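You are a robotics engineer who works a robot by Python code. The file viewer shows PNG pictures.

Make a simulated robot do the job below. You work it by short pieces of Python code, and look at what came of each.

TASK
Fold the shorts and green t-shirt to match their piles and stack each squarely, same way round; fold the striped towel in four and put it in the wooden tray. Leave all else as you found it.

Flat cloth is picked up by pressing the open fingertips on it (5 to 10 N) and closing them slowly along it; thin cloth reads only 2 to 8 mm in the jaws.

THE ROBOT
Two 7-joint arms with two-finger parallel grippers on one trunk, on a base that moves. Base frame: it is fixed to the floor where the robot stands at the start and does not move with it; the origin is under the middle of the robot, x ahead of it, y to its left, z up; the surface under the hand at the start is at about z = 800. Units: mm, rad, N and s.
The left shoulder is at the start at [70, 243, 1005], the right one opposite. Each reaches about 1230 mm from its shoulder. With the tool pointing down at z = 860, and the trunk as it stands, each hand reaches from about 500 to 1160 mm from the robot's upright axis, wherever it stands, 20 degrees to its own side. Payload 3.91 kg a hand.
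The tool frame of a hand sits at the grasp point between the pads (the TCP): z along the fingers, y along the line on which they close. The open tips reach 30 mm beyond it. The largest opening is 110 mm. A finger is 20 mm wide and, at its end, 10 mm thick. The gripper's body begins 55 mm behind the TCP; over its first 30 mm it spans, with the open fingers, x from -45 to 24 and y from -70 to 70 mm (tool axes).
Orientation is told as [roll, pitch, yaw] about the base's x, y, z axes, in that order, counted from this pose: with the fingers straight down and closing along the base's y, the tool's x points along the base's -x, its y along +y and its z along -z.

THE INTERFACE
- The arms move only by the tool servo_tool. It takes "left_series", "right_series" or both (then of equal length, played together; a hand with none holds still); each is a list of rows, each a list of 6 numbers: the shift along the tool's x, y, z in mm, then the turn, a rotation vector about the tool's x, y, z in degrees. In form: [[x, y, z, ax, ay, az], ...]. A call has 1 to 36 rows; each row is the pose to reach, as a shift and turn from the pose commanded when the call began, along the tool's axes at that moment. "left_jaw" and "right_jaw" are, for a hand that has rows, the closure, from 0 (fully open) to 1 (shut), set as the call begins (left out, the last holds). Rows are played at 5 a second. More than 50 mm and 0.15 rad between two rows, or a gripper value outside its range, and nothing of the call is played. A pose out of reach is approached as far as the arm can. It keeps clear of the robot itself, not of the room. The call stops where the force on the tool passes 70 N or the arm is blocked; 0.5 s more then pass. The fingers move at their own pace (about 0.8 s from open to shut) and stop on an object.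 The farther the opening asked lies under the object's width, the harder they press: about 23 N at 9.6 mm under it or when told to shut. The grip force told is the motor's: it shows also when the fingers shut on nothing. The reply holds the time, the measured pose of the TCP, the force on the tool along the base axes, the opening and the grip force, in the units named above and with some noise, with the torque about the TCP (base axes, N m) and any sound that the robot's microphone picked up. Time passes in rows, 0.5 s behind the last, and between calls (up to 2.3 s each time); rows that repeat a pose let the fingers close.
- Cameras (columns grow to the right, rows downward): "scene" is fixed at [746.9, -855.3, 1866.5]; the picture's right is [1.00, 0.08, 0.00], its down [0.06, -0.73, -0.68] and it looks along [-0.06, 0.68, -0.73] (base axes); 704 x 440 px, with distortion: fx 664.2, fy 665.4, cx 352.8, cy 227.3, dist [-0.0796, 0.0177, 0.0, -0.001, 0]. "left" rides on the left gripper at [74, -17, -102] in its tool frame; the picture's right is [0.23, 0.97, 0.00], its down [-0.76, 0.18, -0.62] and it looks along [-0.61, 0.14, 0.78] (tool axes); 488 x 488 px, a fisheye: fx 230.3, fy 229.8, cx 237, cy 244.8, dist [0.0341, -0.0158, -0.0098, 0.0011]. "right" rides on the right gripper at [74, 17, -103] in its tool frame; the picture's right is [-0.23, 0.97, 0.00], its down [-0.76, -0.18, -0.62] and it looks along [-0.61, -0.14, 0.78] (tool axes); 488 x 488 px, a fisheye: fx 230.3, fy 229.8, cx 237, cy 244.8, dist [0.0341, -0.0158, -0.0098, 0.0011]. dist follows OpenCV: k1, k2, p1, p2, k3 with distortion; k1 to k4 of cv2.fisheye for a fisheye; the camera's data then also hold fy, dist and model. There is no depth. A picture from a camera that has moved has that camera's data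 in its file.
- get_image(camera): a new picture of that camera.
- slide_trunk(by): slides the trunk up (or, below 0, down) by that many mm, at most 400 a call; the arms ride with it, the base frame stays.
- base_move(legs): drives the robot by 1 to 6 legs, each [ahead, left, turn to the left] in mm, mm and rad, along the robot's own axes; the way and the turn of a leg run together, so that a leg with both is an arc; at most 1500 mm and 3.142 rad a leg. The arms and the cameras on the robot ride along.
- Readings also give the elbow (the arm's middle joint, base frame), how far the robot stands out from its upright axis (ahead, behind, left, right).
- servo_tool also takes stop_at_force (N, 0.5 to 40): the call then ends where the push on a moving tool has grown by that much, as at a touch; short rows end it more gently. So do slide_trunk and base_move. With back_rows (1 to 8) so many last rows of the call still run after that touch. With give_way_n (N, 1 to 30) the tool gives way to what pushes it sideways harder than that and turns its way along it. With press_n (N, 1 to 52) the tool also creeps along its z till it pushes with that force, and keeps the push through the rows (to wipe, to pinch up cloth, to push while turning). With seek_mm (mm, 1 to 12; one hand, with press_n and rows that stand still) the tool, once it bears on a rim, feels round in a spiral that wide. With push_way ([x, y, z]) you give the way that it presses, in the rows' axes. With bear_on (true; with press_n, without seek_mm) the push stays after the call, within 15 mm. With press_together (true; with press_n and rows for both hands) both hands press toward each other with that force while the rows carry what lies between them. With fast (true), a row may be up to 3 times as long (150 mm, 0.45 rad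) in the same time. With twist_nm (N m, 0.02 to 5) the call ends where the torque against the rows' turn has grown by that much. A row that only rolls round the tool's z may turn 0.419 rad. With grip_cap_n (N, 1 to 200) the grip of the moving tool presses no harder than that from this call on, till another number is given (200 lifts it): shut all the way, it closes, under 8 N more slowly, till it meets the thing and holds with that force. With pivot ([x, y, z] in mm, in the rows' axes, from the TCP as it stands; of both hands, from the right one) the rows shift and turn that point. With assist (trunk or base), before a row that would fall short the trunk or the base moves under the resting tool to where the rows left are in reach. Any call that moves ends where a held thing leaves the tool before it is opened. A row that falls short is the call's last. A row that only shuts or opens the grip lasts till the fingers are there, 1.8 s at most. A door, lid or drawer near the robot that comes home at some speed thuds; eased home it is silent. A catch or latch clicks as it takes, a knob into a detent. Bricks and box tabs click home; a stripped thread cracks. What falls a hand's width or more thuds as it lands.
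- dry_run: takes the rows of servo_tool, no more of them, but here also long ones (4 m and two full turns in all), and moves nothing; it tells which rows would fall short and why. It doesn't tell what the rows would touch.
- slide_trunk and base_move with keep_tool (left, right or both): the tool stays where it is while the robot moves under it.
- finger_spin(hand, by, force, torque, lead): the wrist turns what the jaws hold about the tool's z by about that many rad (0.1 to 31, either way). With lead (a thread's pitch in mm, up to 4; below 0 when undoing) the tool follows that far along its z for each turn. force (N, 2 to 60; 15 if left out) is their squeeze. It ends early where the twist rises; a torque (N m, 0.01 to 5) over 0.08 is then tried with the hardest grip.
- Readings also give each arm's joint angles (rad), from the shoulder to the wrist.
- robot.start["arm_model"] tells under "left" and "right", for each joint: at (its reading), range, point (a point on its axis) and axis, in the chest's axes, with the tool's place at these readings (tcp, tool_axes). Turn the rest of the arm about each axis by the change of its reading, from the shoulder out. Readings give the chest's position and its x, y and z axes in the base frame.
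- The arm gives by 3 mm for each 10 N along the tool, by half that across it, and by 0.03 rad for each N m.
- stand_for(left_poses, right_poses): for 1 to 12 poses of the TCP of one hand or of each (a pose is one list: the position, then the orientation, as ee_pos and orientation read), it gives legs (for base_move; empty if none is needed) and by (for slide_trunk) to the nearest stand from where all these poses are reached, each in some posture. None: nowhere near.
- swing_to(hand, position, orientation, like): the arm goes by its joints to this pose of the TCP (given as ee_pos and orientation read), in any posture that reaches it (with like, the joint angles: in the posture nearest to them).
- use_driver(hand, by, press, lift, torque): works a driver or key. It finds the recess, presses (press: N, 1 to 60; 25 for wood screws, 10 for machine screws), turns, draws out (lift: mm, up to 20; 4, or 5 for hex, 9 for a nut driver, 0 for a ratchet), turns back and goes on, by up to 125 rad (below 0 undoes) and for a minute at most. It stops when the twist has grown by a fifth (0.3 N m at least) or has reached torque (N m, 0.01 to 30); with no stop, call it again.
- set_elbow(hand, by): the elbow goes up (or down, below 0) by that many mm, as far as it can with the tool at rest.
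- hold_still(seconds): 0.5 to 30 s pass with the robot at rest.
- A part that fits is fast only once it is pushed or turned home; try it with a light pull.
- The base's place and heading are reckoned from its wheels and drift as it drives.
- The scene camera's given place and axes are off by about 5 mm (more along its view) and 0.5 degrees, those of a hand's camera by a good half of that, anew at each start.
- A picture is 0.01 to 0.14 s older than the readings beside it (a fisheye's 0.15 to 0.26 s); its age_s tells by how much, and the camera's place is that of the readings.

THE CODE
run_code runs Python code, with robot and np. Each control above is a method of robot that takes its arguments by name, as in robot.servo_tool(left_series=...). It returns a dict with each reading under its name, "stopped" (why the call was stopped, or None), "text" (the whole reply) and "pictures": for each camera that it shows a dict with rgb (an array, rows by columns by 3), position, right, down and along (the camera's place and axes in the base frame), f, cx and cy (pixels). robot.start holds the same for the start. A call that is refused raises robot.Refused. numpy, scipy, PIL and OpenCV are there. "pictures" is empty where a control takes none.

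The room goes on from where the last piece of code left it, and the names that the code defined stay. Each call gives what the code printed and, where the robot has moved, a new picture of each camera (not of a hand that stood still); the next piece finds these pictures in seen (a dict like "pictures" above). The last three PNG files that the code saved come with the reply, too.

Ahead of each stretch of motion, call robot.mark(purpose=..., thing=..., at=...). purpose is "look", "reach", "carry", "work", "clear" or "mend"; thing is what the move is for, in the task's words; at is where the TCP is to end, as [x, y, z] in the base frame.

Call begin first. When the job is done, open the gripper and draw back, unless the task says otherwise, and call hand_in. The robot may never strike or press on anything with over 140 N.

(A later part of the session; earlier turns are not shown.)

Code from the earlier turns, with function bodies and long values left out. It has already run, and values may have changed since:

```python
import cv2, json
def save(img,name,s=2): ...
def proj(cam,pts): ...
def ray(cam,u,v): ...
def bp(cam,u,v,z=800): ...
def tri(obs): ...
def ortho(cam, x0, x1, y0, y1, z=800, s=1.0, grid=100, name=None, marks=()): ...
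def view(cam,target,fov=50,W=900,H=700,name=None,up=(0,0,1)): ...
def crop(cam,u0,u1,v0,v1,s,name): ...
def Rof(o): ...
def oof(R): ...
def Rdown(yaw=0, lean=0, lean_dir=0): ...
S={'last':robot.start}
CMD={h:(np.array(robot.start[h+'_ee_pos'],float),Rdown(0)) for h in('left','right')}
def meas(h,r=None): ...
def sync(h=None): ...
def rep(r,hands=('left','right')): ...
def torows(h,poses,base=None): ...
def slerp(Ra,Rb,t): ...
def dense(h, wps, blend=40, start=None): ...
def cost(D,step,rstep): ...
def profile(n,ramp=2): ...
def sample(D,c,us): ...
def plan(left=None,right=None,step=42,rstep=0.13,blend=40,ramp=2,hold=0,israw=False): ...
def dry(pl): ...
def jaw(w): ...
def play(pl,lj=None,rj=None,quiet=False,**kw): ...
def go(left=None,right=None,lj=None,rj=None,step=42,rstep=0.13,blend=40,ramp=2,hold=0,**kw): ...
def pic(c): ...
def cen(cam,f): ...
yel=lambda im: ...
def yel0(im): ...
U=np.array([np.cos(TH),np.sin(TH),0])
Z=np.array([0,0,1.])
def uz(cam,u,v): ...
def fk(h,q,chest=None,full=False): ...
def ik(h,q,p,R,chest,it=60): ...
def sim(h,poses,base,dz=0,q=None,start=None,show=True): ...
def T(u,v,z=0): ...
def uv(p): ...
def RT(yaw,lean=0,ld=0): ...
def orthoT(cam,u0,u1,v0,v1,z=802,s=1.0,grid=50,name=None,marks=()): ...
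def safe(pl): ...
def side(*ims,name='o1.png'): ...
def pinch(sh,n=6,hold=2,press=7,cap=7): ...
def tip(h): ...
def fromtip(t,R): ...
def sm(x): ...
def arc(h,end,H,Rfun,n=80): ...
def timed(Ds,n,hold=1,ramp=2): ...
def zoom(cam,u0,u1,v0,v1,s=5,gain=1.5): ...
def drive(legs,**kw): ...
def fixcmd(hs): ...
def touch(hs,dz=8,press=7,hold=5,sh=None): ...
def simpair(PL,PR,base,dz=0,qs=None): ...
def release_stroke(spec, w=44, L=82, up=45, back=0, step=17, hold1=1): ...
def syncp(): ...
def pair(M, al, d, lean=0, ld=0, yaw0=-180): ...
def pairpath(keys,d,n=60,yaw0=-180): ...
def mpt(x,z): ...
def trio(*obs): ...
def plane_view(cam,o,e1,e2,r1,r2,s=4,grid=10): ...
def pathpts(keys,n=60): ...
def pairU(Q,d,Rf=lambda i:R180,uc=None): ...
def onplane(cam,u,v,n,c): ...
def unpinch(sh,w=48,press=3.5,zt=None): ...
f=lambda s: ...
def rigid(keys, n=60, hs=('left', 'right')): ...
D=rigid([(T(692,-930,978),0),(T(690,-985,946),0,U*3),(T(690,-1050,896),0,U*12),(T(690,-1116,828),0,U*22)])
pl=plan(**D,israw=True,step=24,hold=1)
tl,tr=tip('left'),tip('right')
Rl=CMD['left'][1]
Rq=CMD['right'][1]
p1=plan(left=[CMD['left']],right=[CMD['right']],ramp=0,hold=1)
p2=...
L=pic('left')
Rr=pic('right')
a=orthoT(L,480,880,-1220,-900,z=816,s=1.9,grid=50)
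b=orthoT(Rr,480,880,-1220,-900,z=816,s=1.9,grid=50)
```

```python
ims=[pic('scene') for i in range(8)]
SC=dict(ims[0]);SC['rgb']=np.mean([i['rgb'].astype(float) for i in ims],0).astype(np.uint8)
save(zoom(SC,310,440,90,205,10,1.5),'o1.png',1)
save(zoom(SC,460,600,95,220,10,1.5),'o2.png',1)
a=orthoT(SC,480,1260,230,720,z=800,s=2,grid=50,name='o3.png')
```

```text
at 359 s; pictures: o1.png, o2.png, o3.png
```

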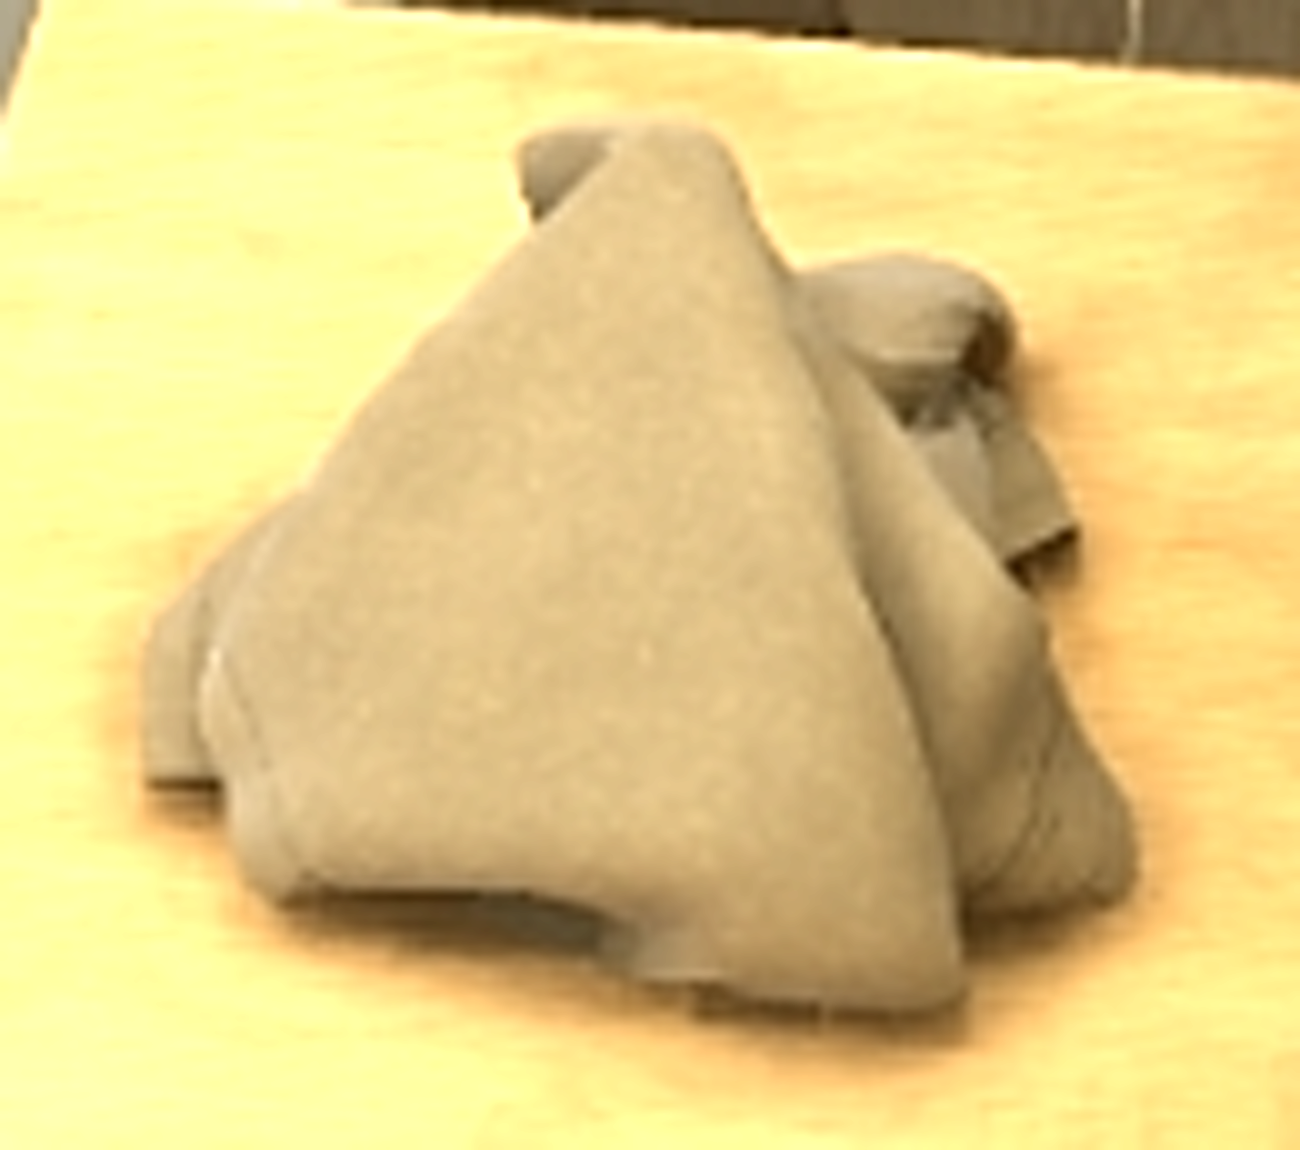

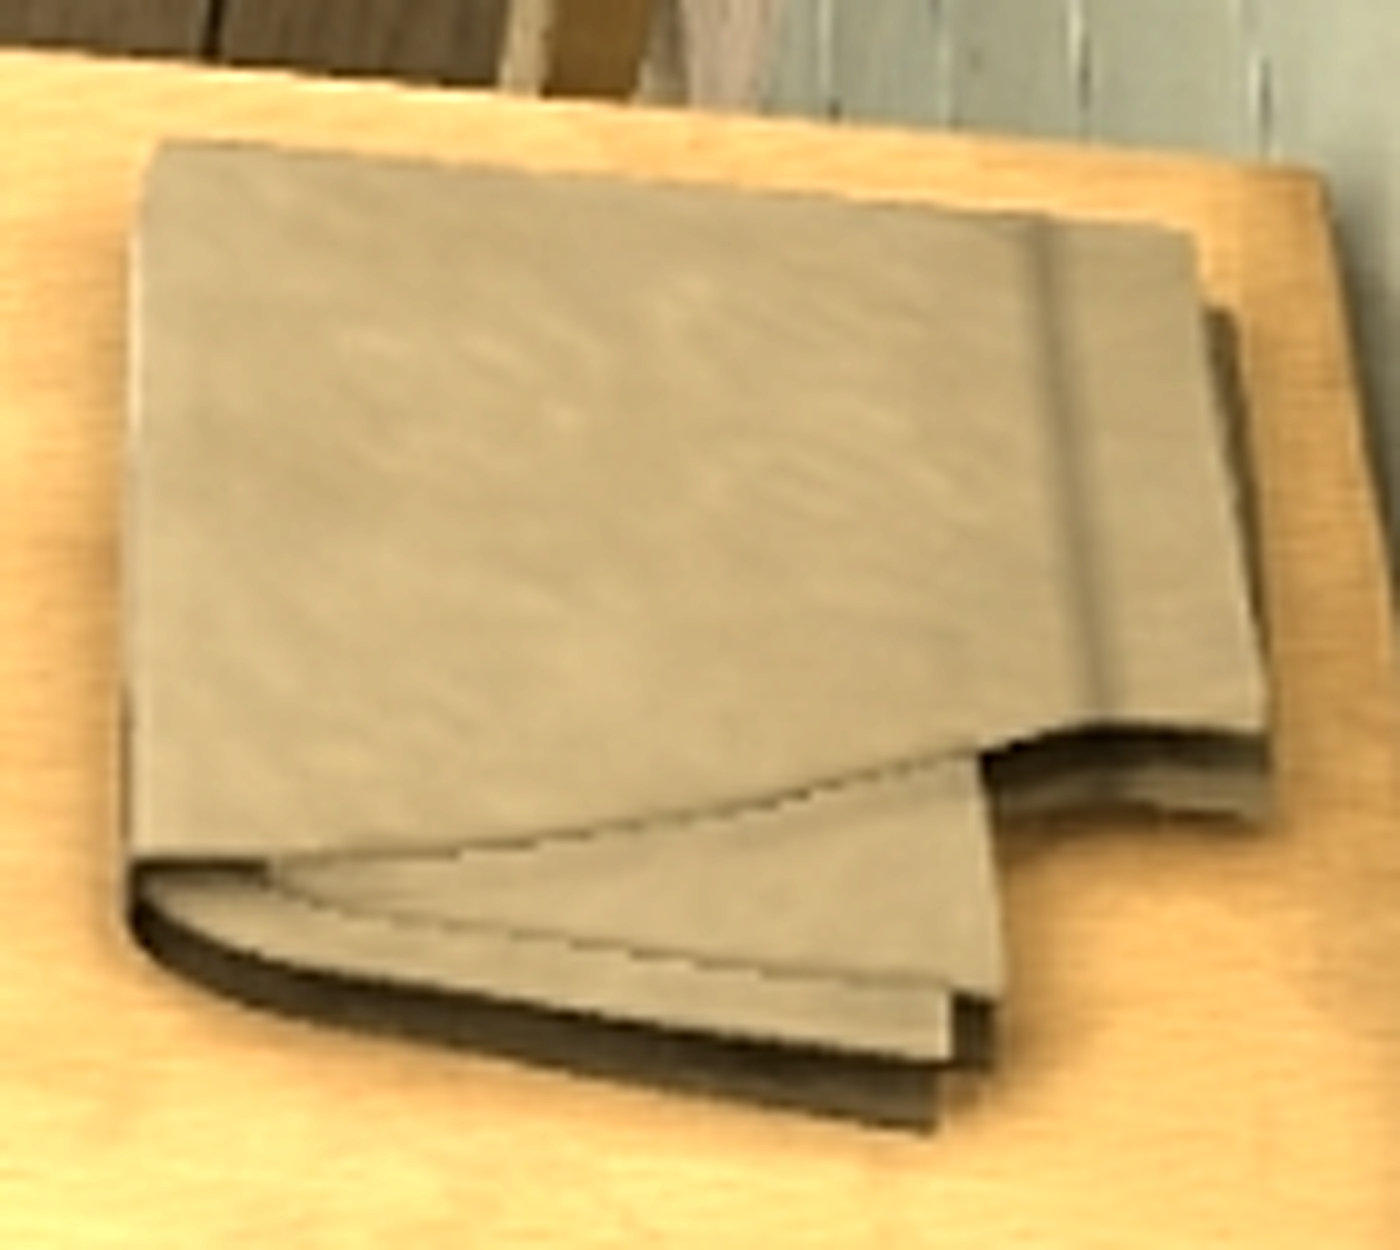

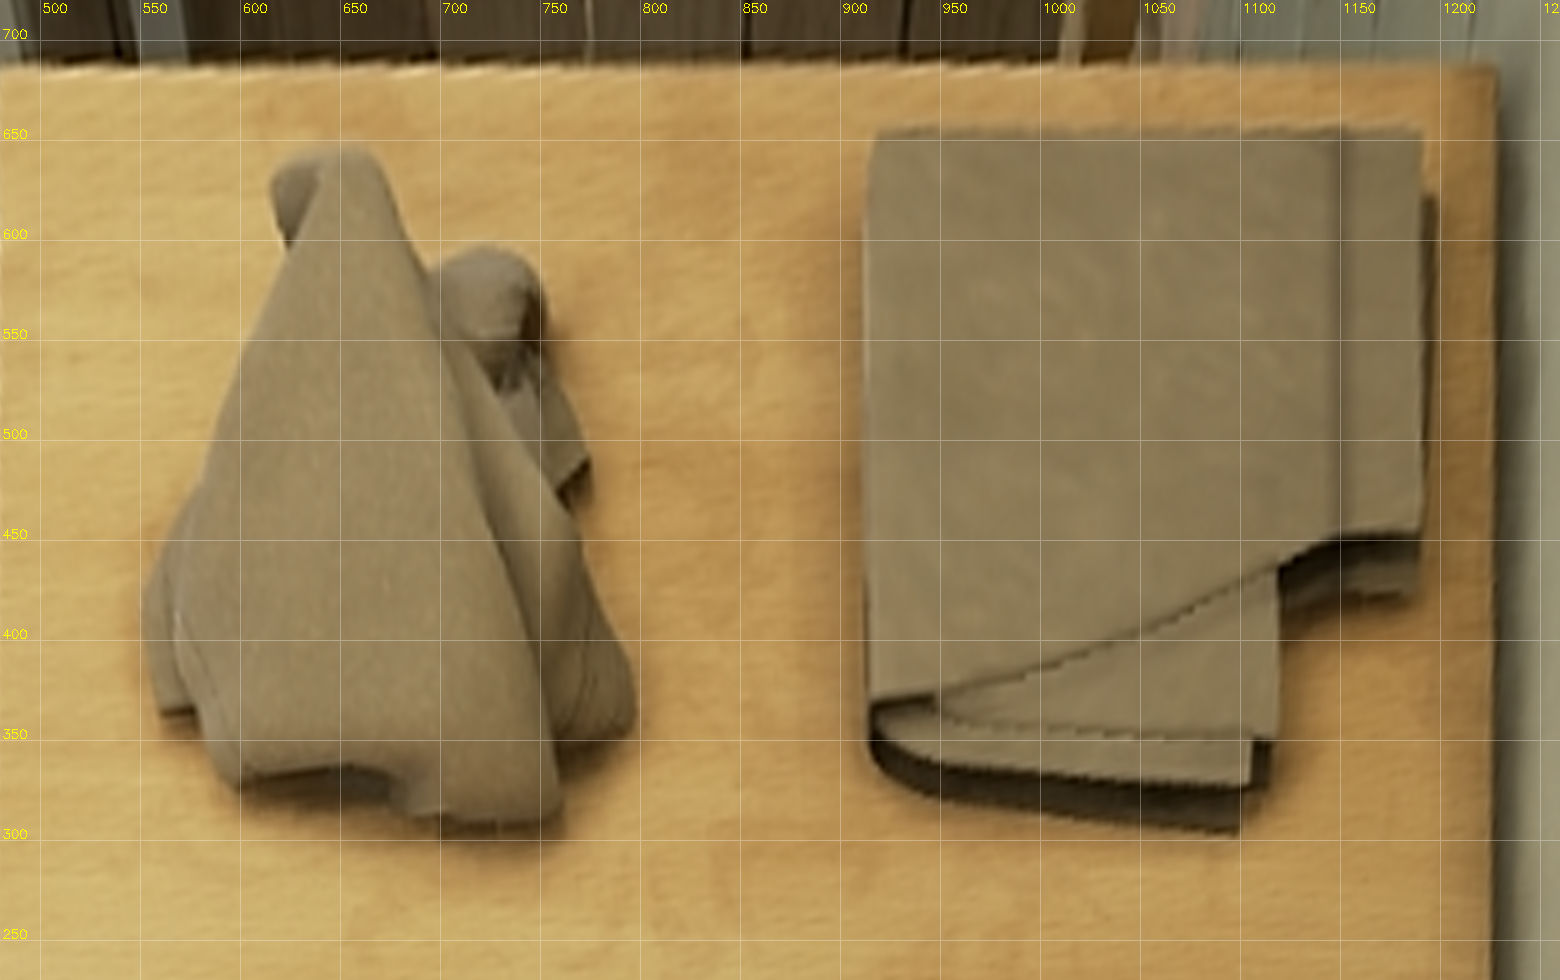

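```python
bx,by,bh=S['last']['robot x, y, heading'];print(bx,by,bh)
robot.mark(purpose='reach',thing='shorts',at=[860,175,995])
r=drive([[70-bx+0.011*1260,295-by,0]])
sc=pic('scene');L1=pic('left');R1=pic('right')
a=orthoT(L1,480,1240,230,720,z=830,s=1.05,grid=50)
b=orthoT(R1,480,1240,230,720,z=830,s=1.05,grid=50)
side(a,b,name='o1.png')
```

```text
-52.6 -965.4 0.011
t=365.1 stop=None
  left p=[860.2 181.1 994.7] o=[ -0.2   0.  177.6] F=[ 0.1 -0.2  0.1] w=36.3 g=0.0 err=[0. 0. 0.]
  right p=[658.9 140.5 994.9] o=[ -0.2   0.  177.4] F=[ 0.6  0.3 -0.6] w=35.8 g=0.1 err=[0. 0. 0.]
  base [68.3, 295.3, 0.027]
at 365 s; pictures: scene, right, left, o1.png
```

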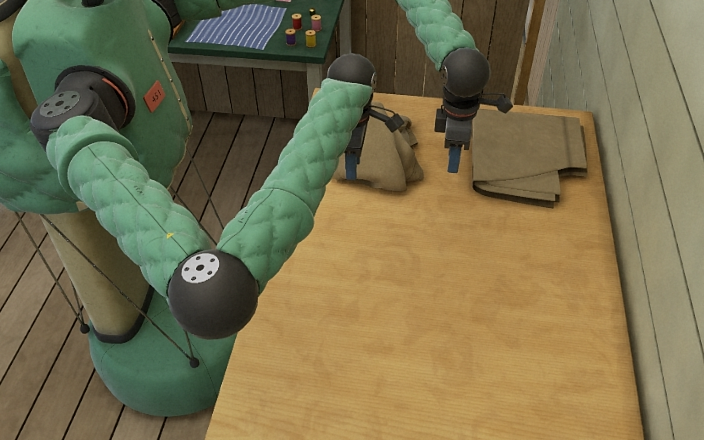

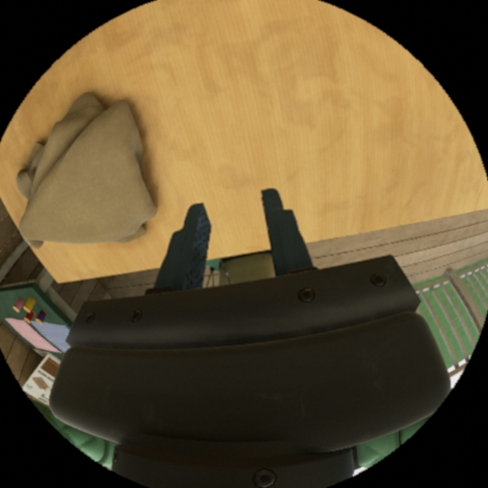

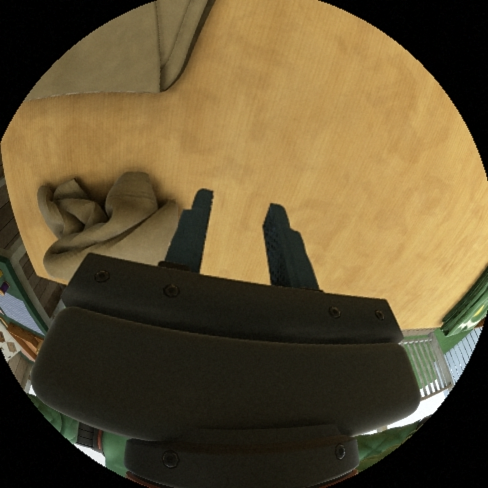

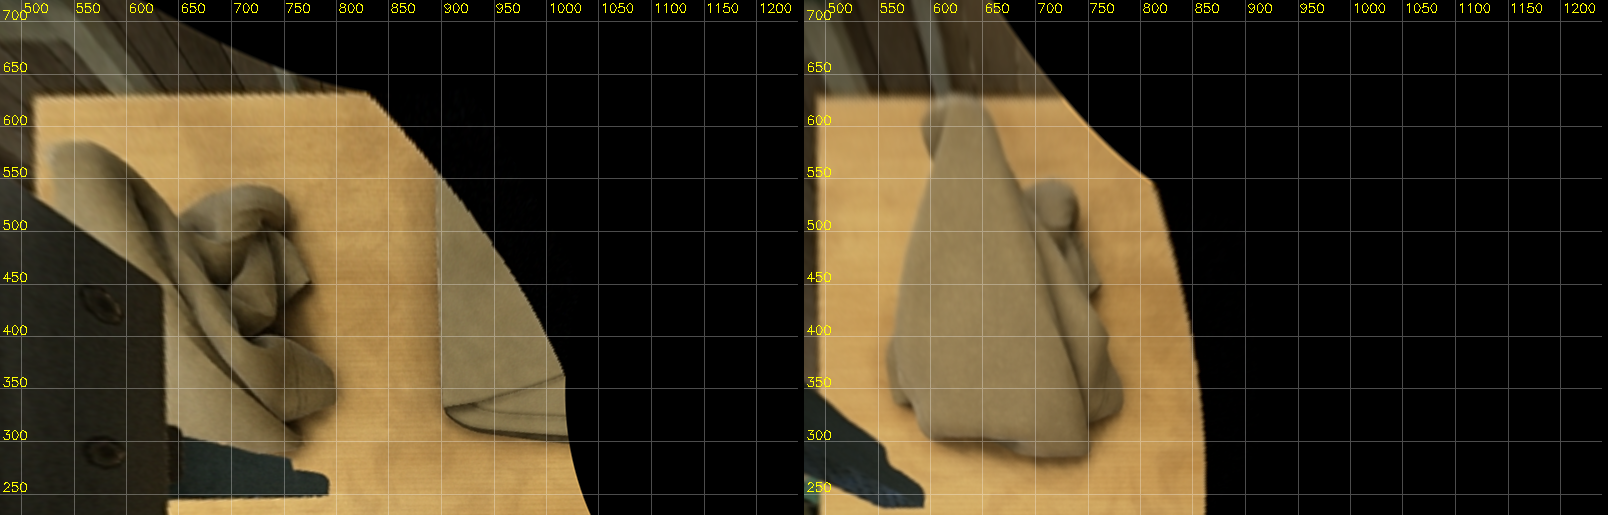

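```python
im=cv2.resize(sc['rgb'][120:220,320:490],None,fx=8,fy=8,interpolation=cv2.INTER_CUBIC)
for h in('left','right'):
    p,R=meas(h);w=S['last'][h+'_grip_width']
    for sy in(-1,1):
        for sx in(-10,10):
            q=proj(sc,p+R@np.array([sx,sy*(w/2+10),30]));cv2.drawMarker(im,(int((q[0]-320+.5)*8),int((q[1]-120+.5)*8)),(255,0,0),cv2.MARKER_CROSS,10,1)
save(im,'o1.png',1)
a=view(L1,T(690,440,840),60,900,800);b=view(R1,T(660,440,840),55,700,800)
side(np.clip(a*1.3,0,255).astype(np.uint8),np.clip(b*1.3,0,255).astype(np.uint8),name='o2.png')
```

```text
at 365 s; pictures: o1.png, o2.png
```

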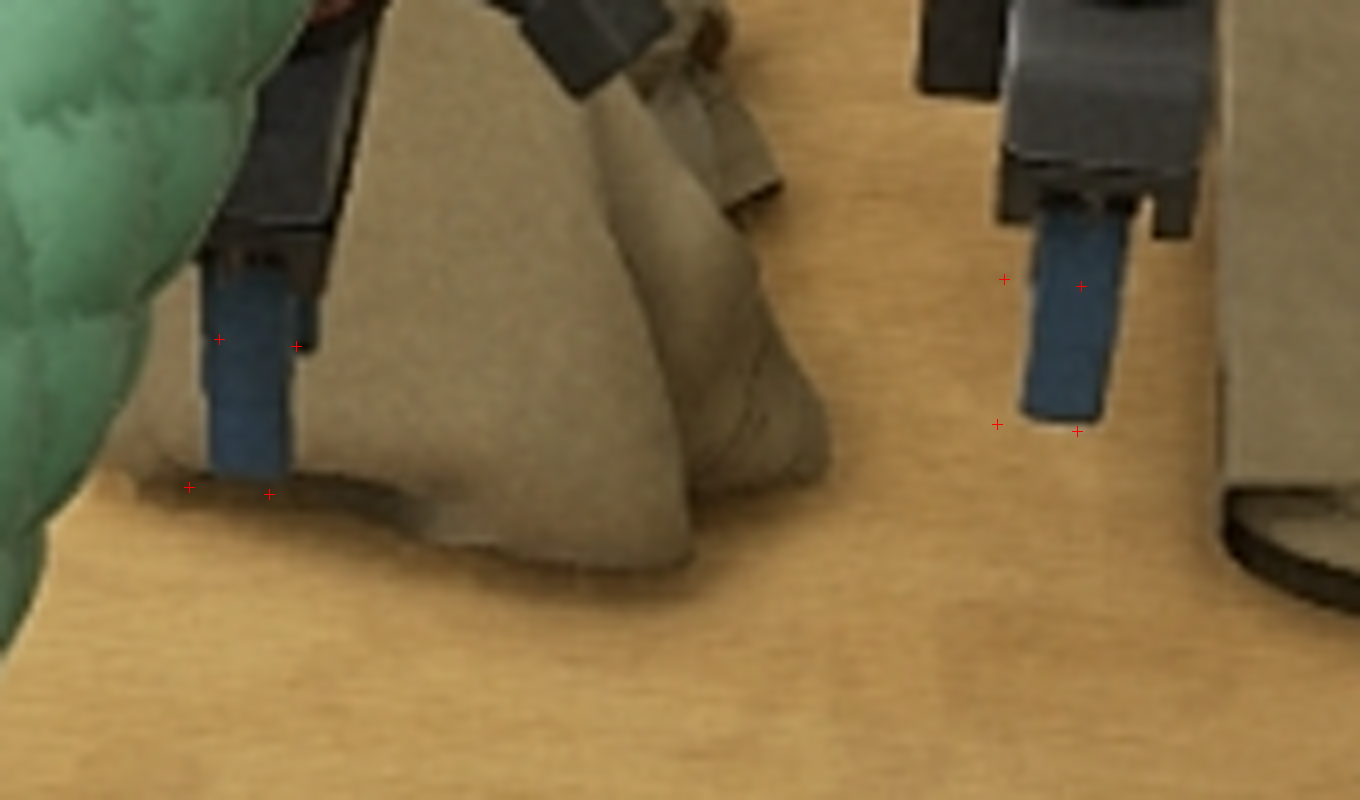

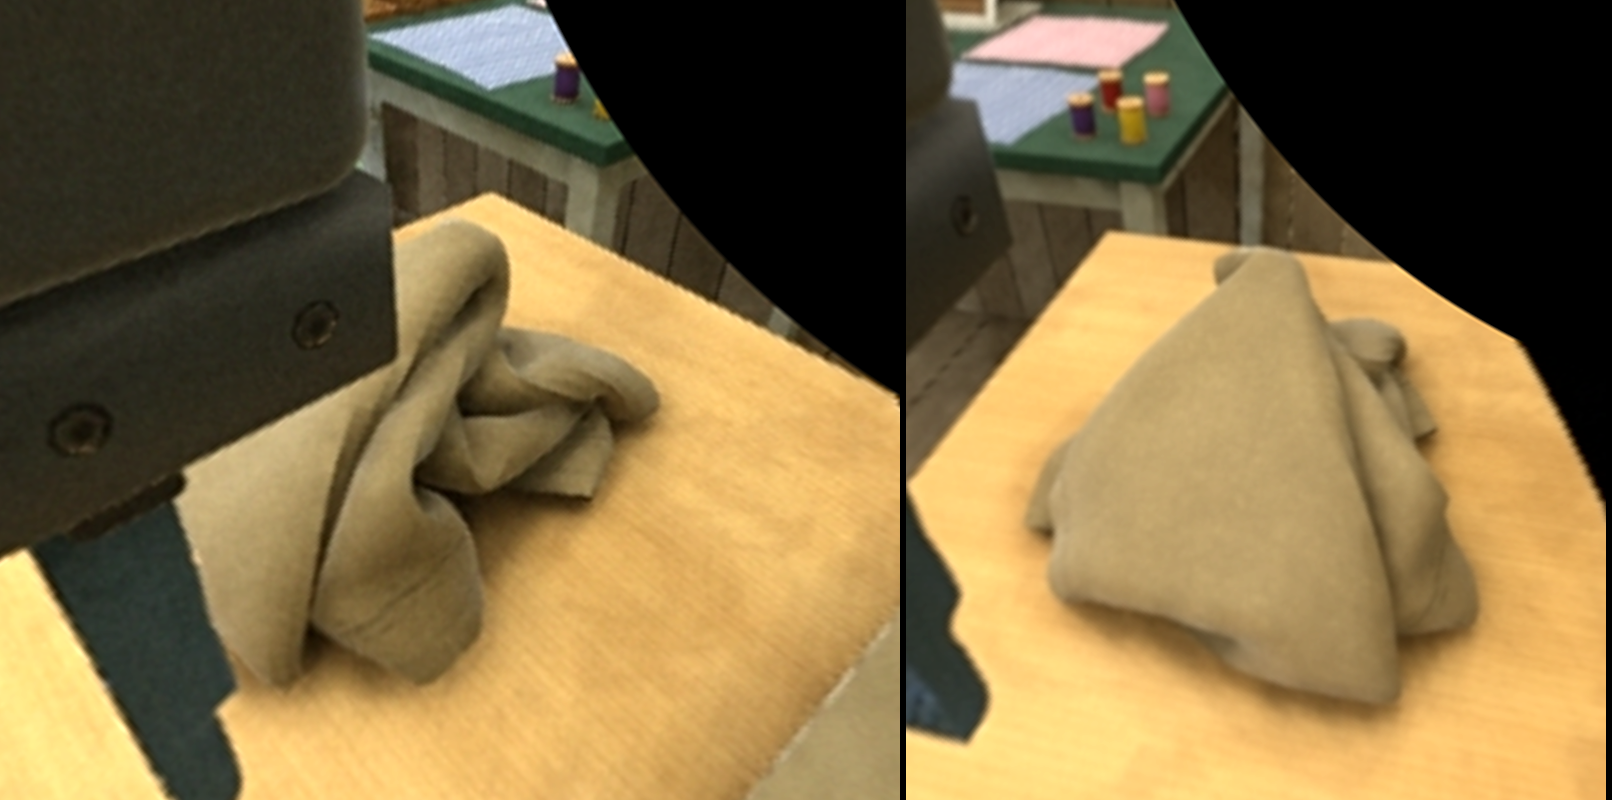

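```python
robot.mark(purpose='reach',thing='shorts',at=list(map(float,T(735,520,1000))))
pl=plan(left=[(T(735,520,1000),RT(-170))],step=42)
play(safe(pl),lj=46)
L2=pic('left')
a=view(L2,T(690,470,830),80,1100,900,up=U)
save(np.clip(a*1.35,0,255).astype(np.uint8),'o2.png',1)
```

```text
t=367.4 stop=None
  left p=[ 763.1  479.2 1000.2] o=[ 3.000e-01  1.000e-01 -1.735e+02] F=[0.  0.3 0.2] w=46.2 g=0.1 err=[-0.6  2.4  0.2]
  > left joints allow a turn about the tool's z of: [1.047, -4.887]
at 367 s; pictures: scene, left, o2.png
```

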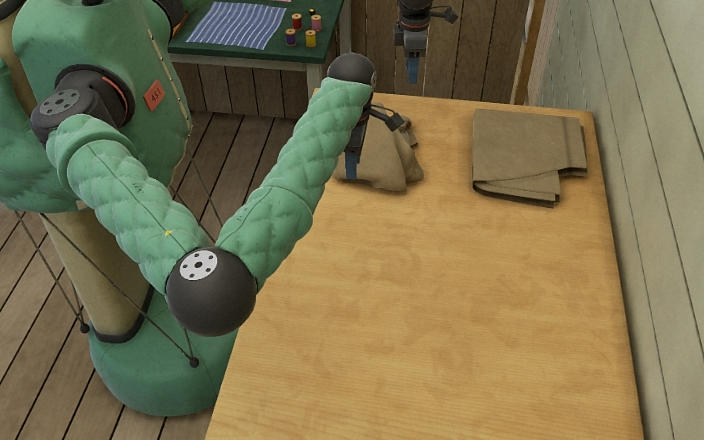

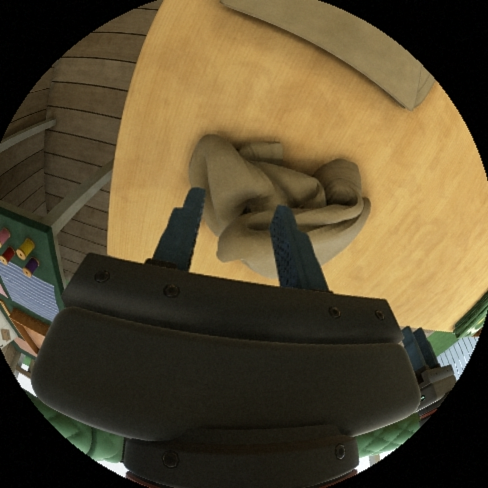

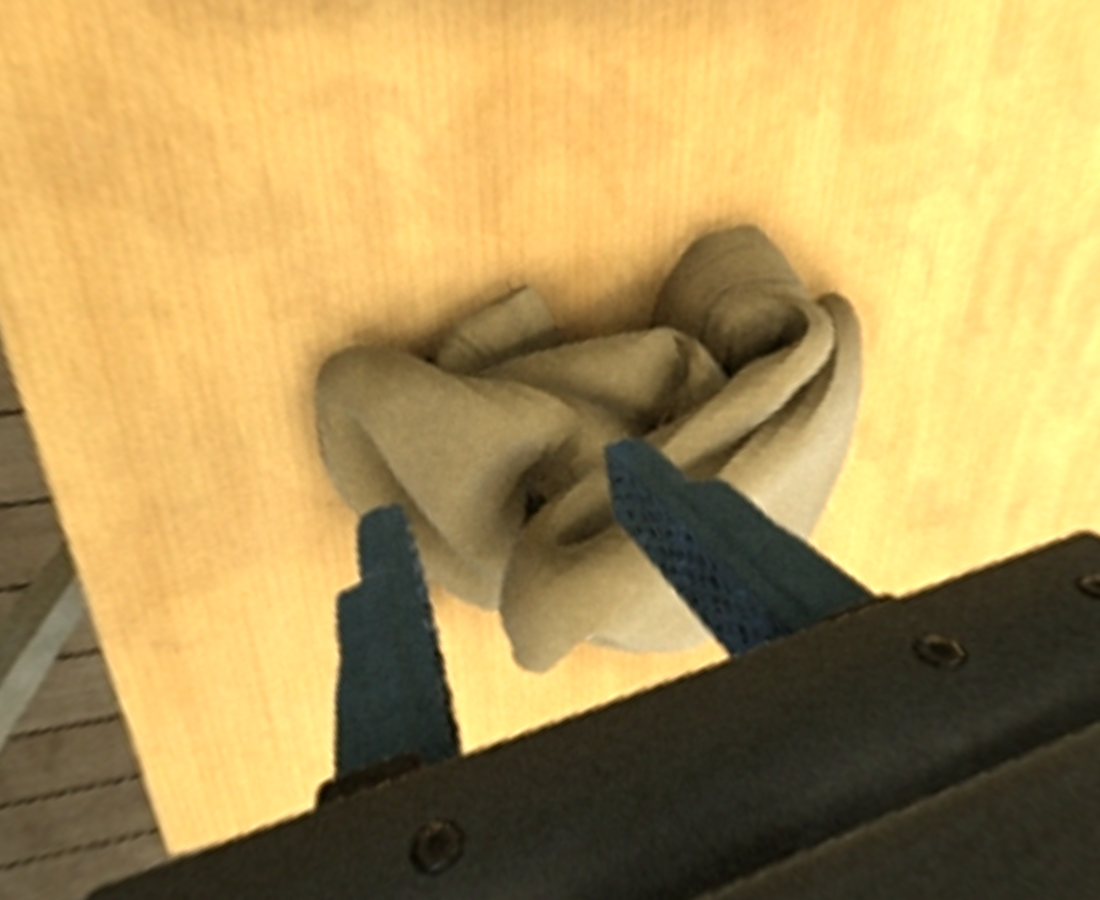

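```python
def avg(c,n=8):
    ims=[pic(c) for i in range(n)];A=dict(ims[0]);A['rgb']=np.mean([i['rgb'].astype(float) for i in ims],0).astype(np.uint8);return A
L2=avg('left');R1=avg('right')
def enh(im,lo=20,hi=170):return np.clip((im.astype(float)-lo)*255/(hi-lo),0,255).astype(np.uint8)
save(enh(zoom(L2,180,380,120,285,7,1)),'o1.png',1)
save(enh(zoom(R1,10,170,80,255,6,1)),'o2.png',1)
```

```text
at 367 s; pictures: o1.png, o2.png
```

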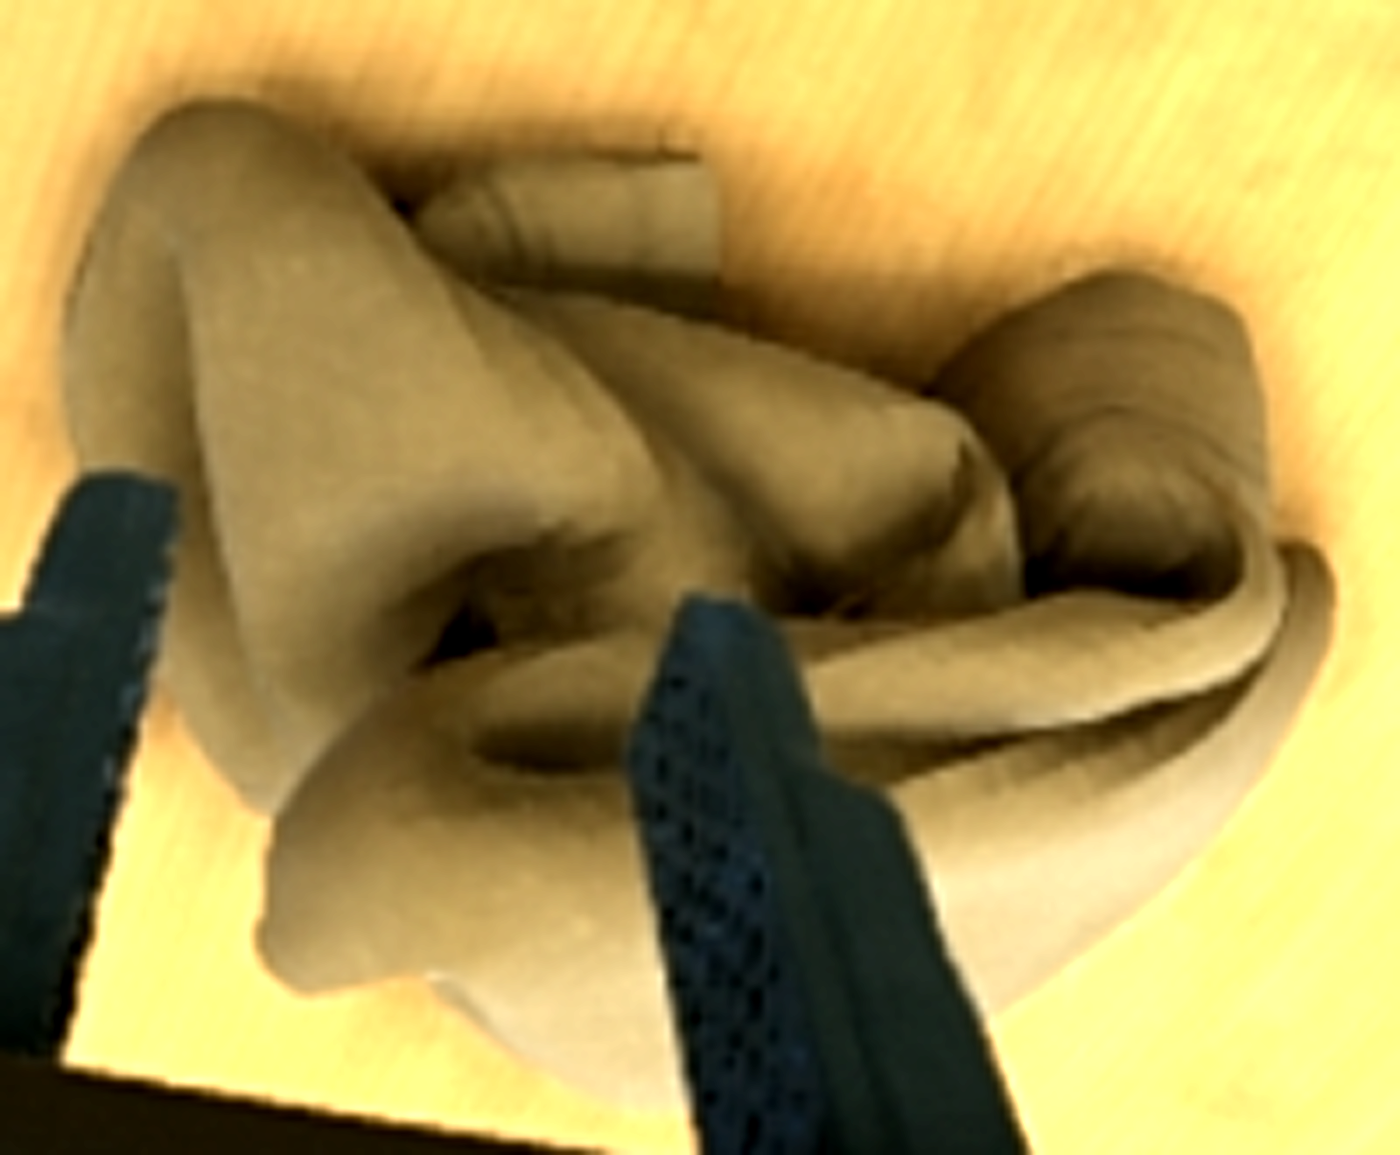

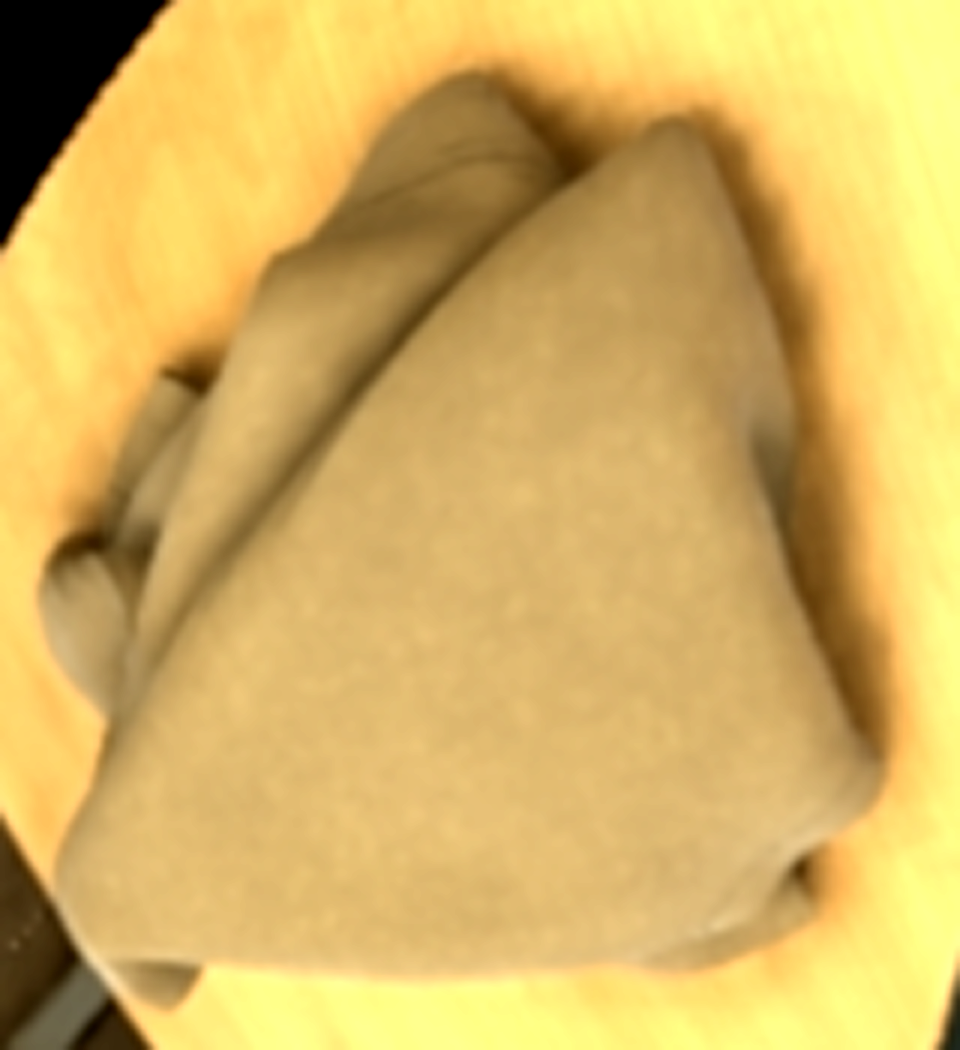

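```python
def tr(obs,n=''):
    p,res=tri(obs);print(n,uv(p).round(),p[2].round(),np.round(res,1));return p
tr([(L2,281.2,142.4),(R1,36.6,142)],'corner LR')
tr([(L2,281.2,142.4),(SC,417.3,142.5)],'corner LS')
tr([(L2,281.2,142.4),(L1,77.5,179.5)],'corner LL')
a=orthoT(L2,640,860,400,600,z=815,s=4,grid=20);b=orthoT(L1,640,860,400,600,z=815,s=4,grid=20)
side(enh(a,10,190),enh(b,10,190),name='o1.png')
print(uv(L2['position']),L2['position'][2],uv(L1['position']),L1['position'][2])
```

```text
corner LR [764. 473.] 810.0 [0.8 0.8]
corner LS [769. 474.] 814.0 [5.5 5.5]
corner LL [760. 469.] 799.0 [2.4 2.4]
[802.83113296 552.4302236 ] 1102.2 [920.92101251 248.52402039] 1096.8
at 367 s; pictures: o1.png
```

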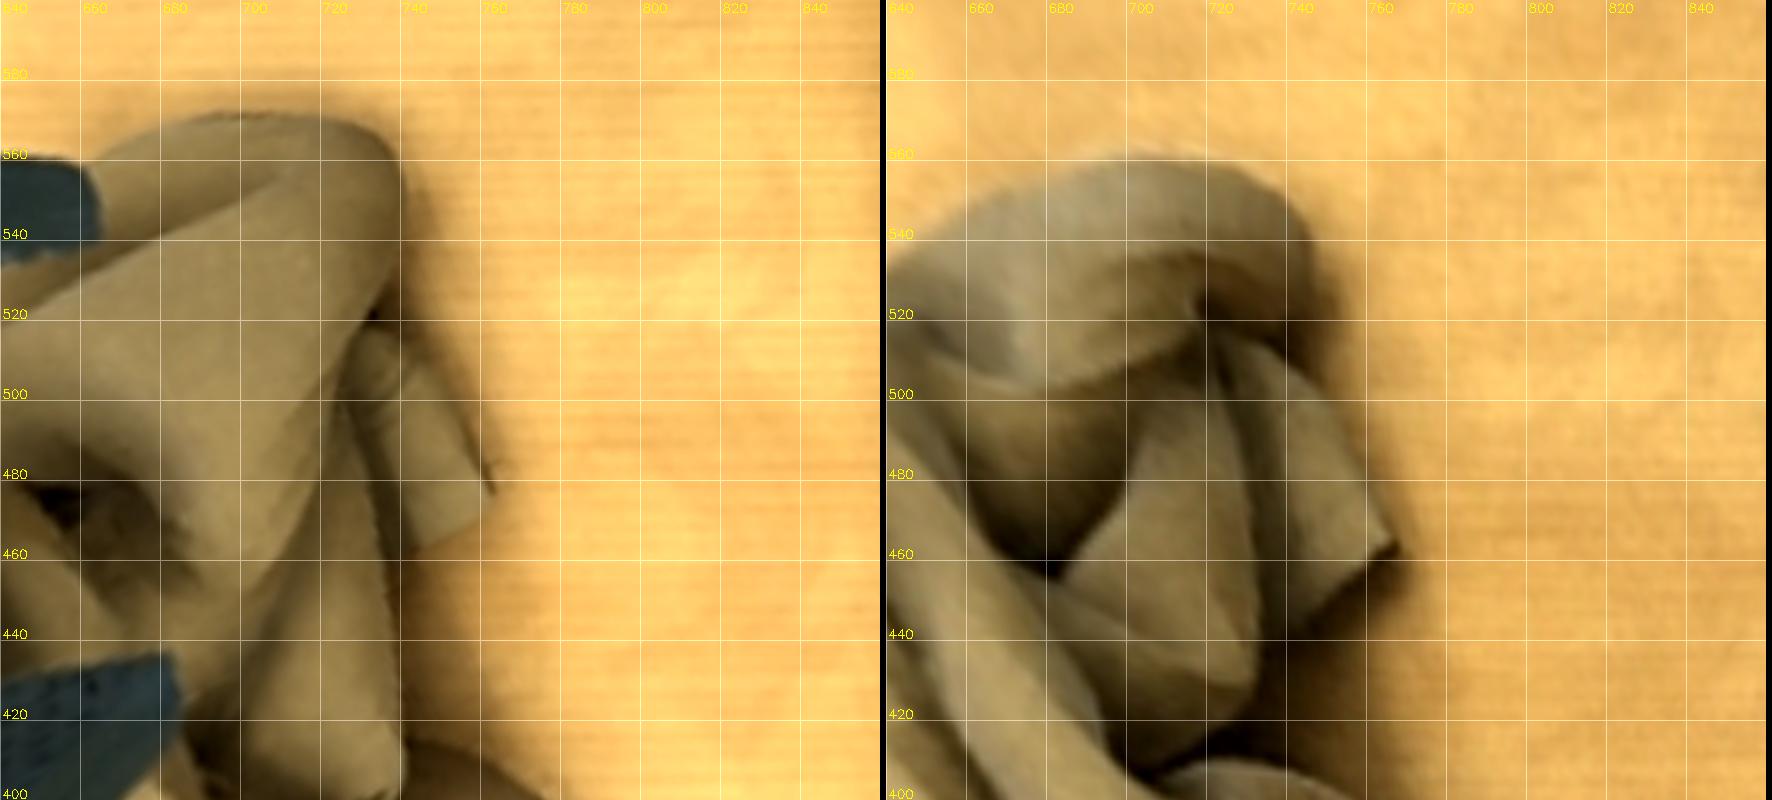

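```python
Rg=RT(-157,4,113)
dg=T(np.cos(np.radians(113)),np.sin(np.radians(113)))
robot.mark(purpose='reach',thing='shorts',at=list(map(float,T(750,485,833))))
pl=plan(left=[fromtip(T(760,484,880),Rg),fromtip(T(751,485,832),Rg)],right=[(T(720,-130,1060),RT(-170))],step=36)
play(safe(pl),lj=46)
L3=avg('left',4)
save(enh(orthoT(L3,660,840,400,580,z=812,s=5,grid=20),10,190),'o1.png',1)
print(uv(L3['position']),L3['position'][2])
```

```text
t=370.8 stop=None
  left p=[778.2 440.1 861.8] o=[-4.000e+00 -1.000e-01 -1.602e+02] F=[-0.1  0.2  0.4] w=46.2 g=0.0 err=[-0.2  1.1 -0.1]
  right p=[ 712.  -169.5 1059.7] o=[ 1.000e-01 -2.000e-01 -1.733e+02] F=[ 0.6  0.3 -0.5] w=35.8 g=0.1 err=[ 0.7  1.7 -0.3]
  > left joints allow a turn about the tool's z of: [1.222, -4.538]
  > right joints allow a turn about the tool's z of: [2.269, -3.491]
[814.77567872 522.46811709] 964.7
at 371 s; pictures: scene, right, left, o1.png
```

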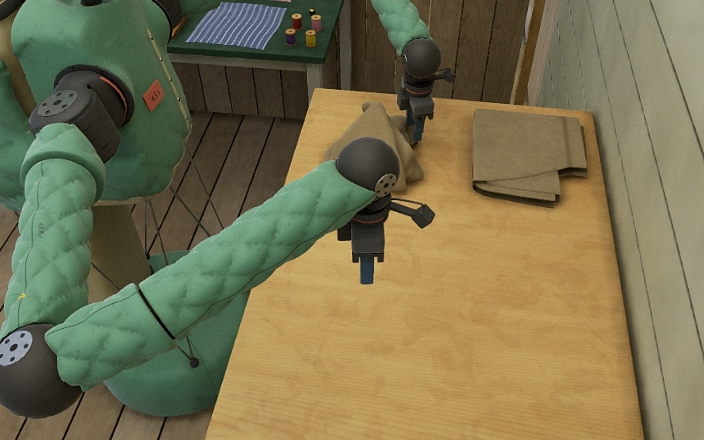

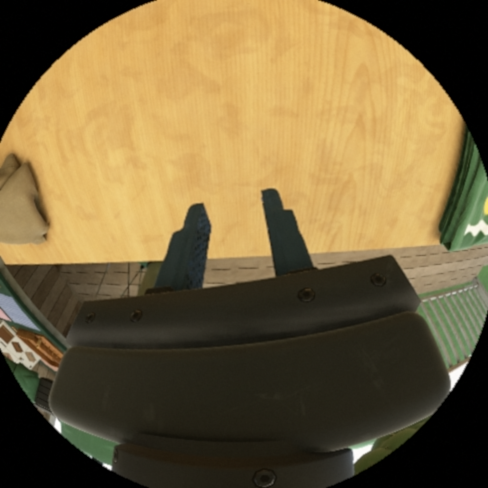

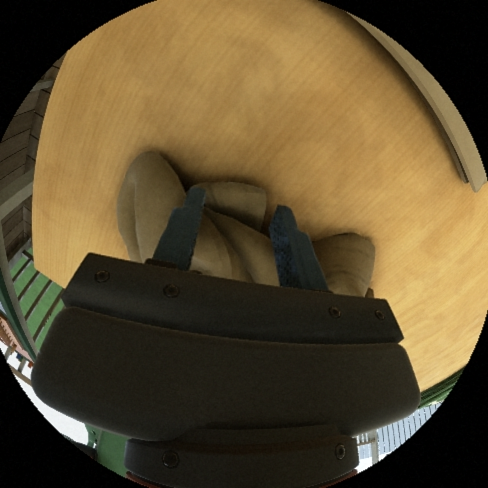

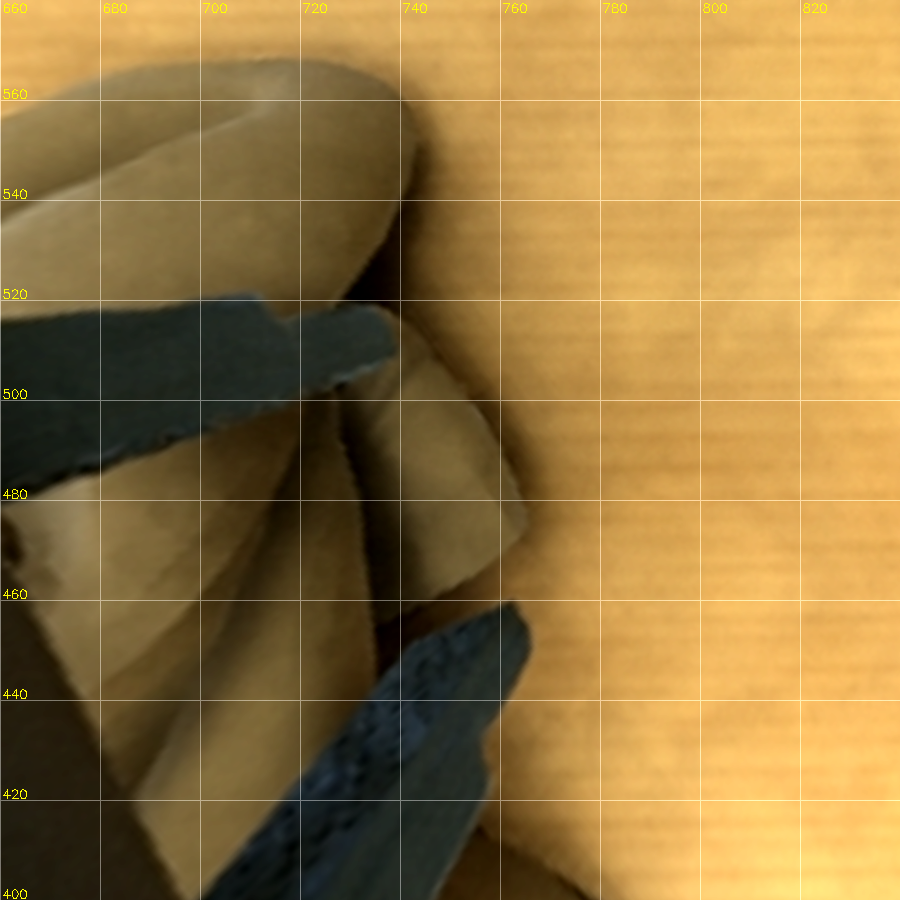

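```python
go(left=[fromtip(T(748,484,814),Rg)],step=12,ramp=1)
r=touch(['left'],dz=9,press=7,hold=4)
Lb=pic('left')
r=pinch({'left':dg*10},n=4,hold=4,press=7,cap=30);fixcmd(['left'])
L=pic('left')
side(enh(zoom(Lb,140,360,110,300,3.6,1),10,190),enh(zoom(L,140,360,110,300,3.6,1),10,190),name='o2.png')
```

```text
t=371.9 stop=None
  left p=[775.2 439.2 843.9] o=[-4.000e+00 -1.000e-01 -1.602e+02] F=[0.1 0.1 0.6] w=46.2 g=0.1 err=[-0.1  1.  -0. ]
  > left joints allow a turn about the tool's z of: [1.396, -4.538]
t=373.2 stop=None
  left p=[775.2 440.7 832.1] o=[-3.900e+00 -1.000e-01 -1.603e+02] F=[-1.   0.9  9.2] w=45.8 g=0.1 err=[ 0.1  1.9 -2.8]
  > left joints allow a turn about the tool's z of: [1.396, -4.538]
t=375.1 stop=None
  left p=[772.1 449.1 835.5] o=[  -3.9    0.  -160.3] F=[ 1.3 -1.9  7.6] w=5.0 g=23.3 err=[ 0.3 -1.   3.4]
  > left joints allow a turn about the tool's z of: [1.222, -4.538]
at 375 s; pictures: scene, left, o2.png
```

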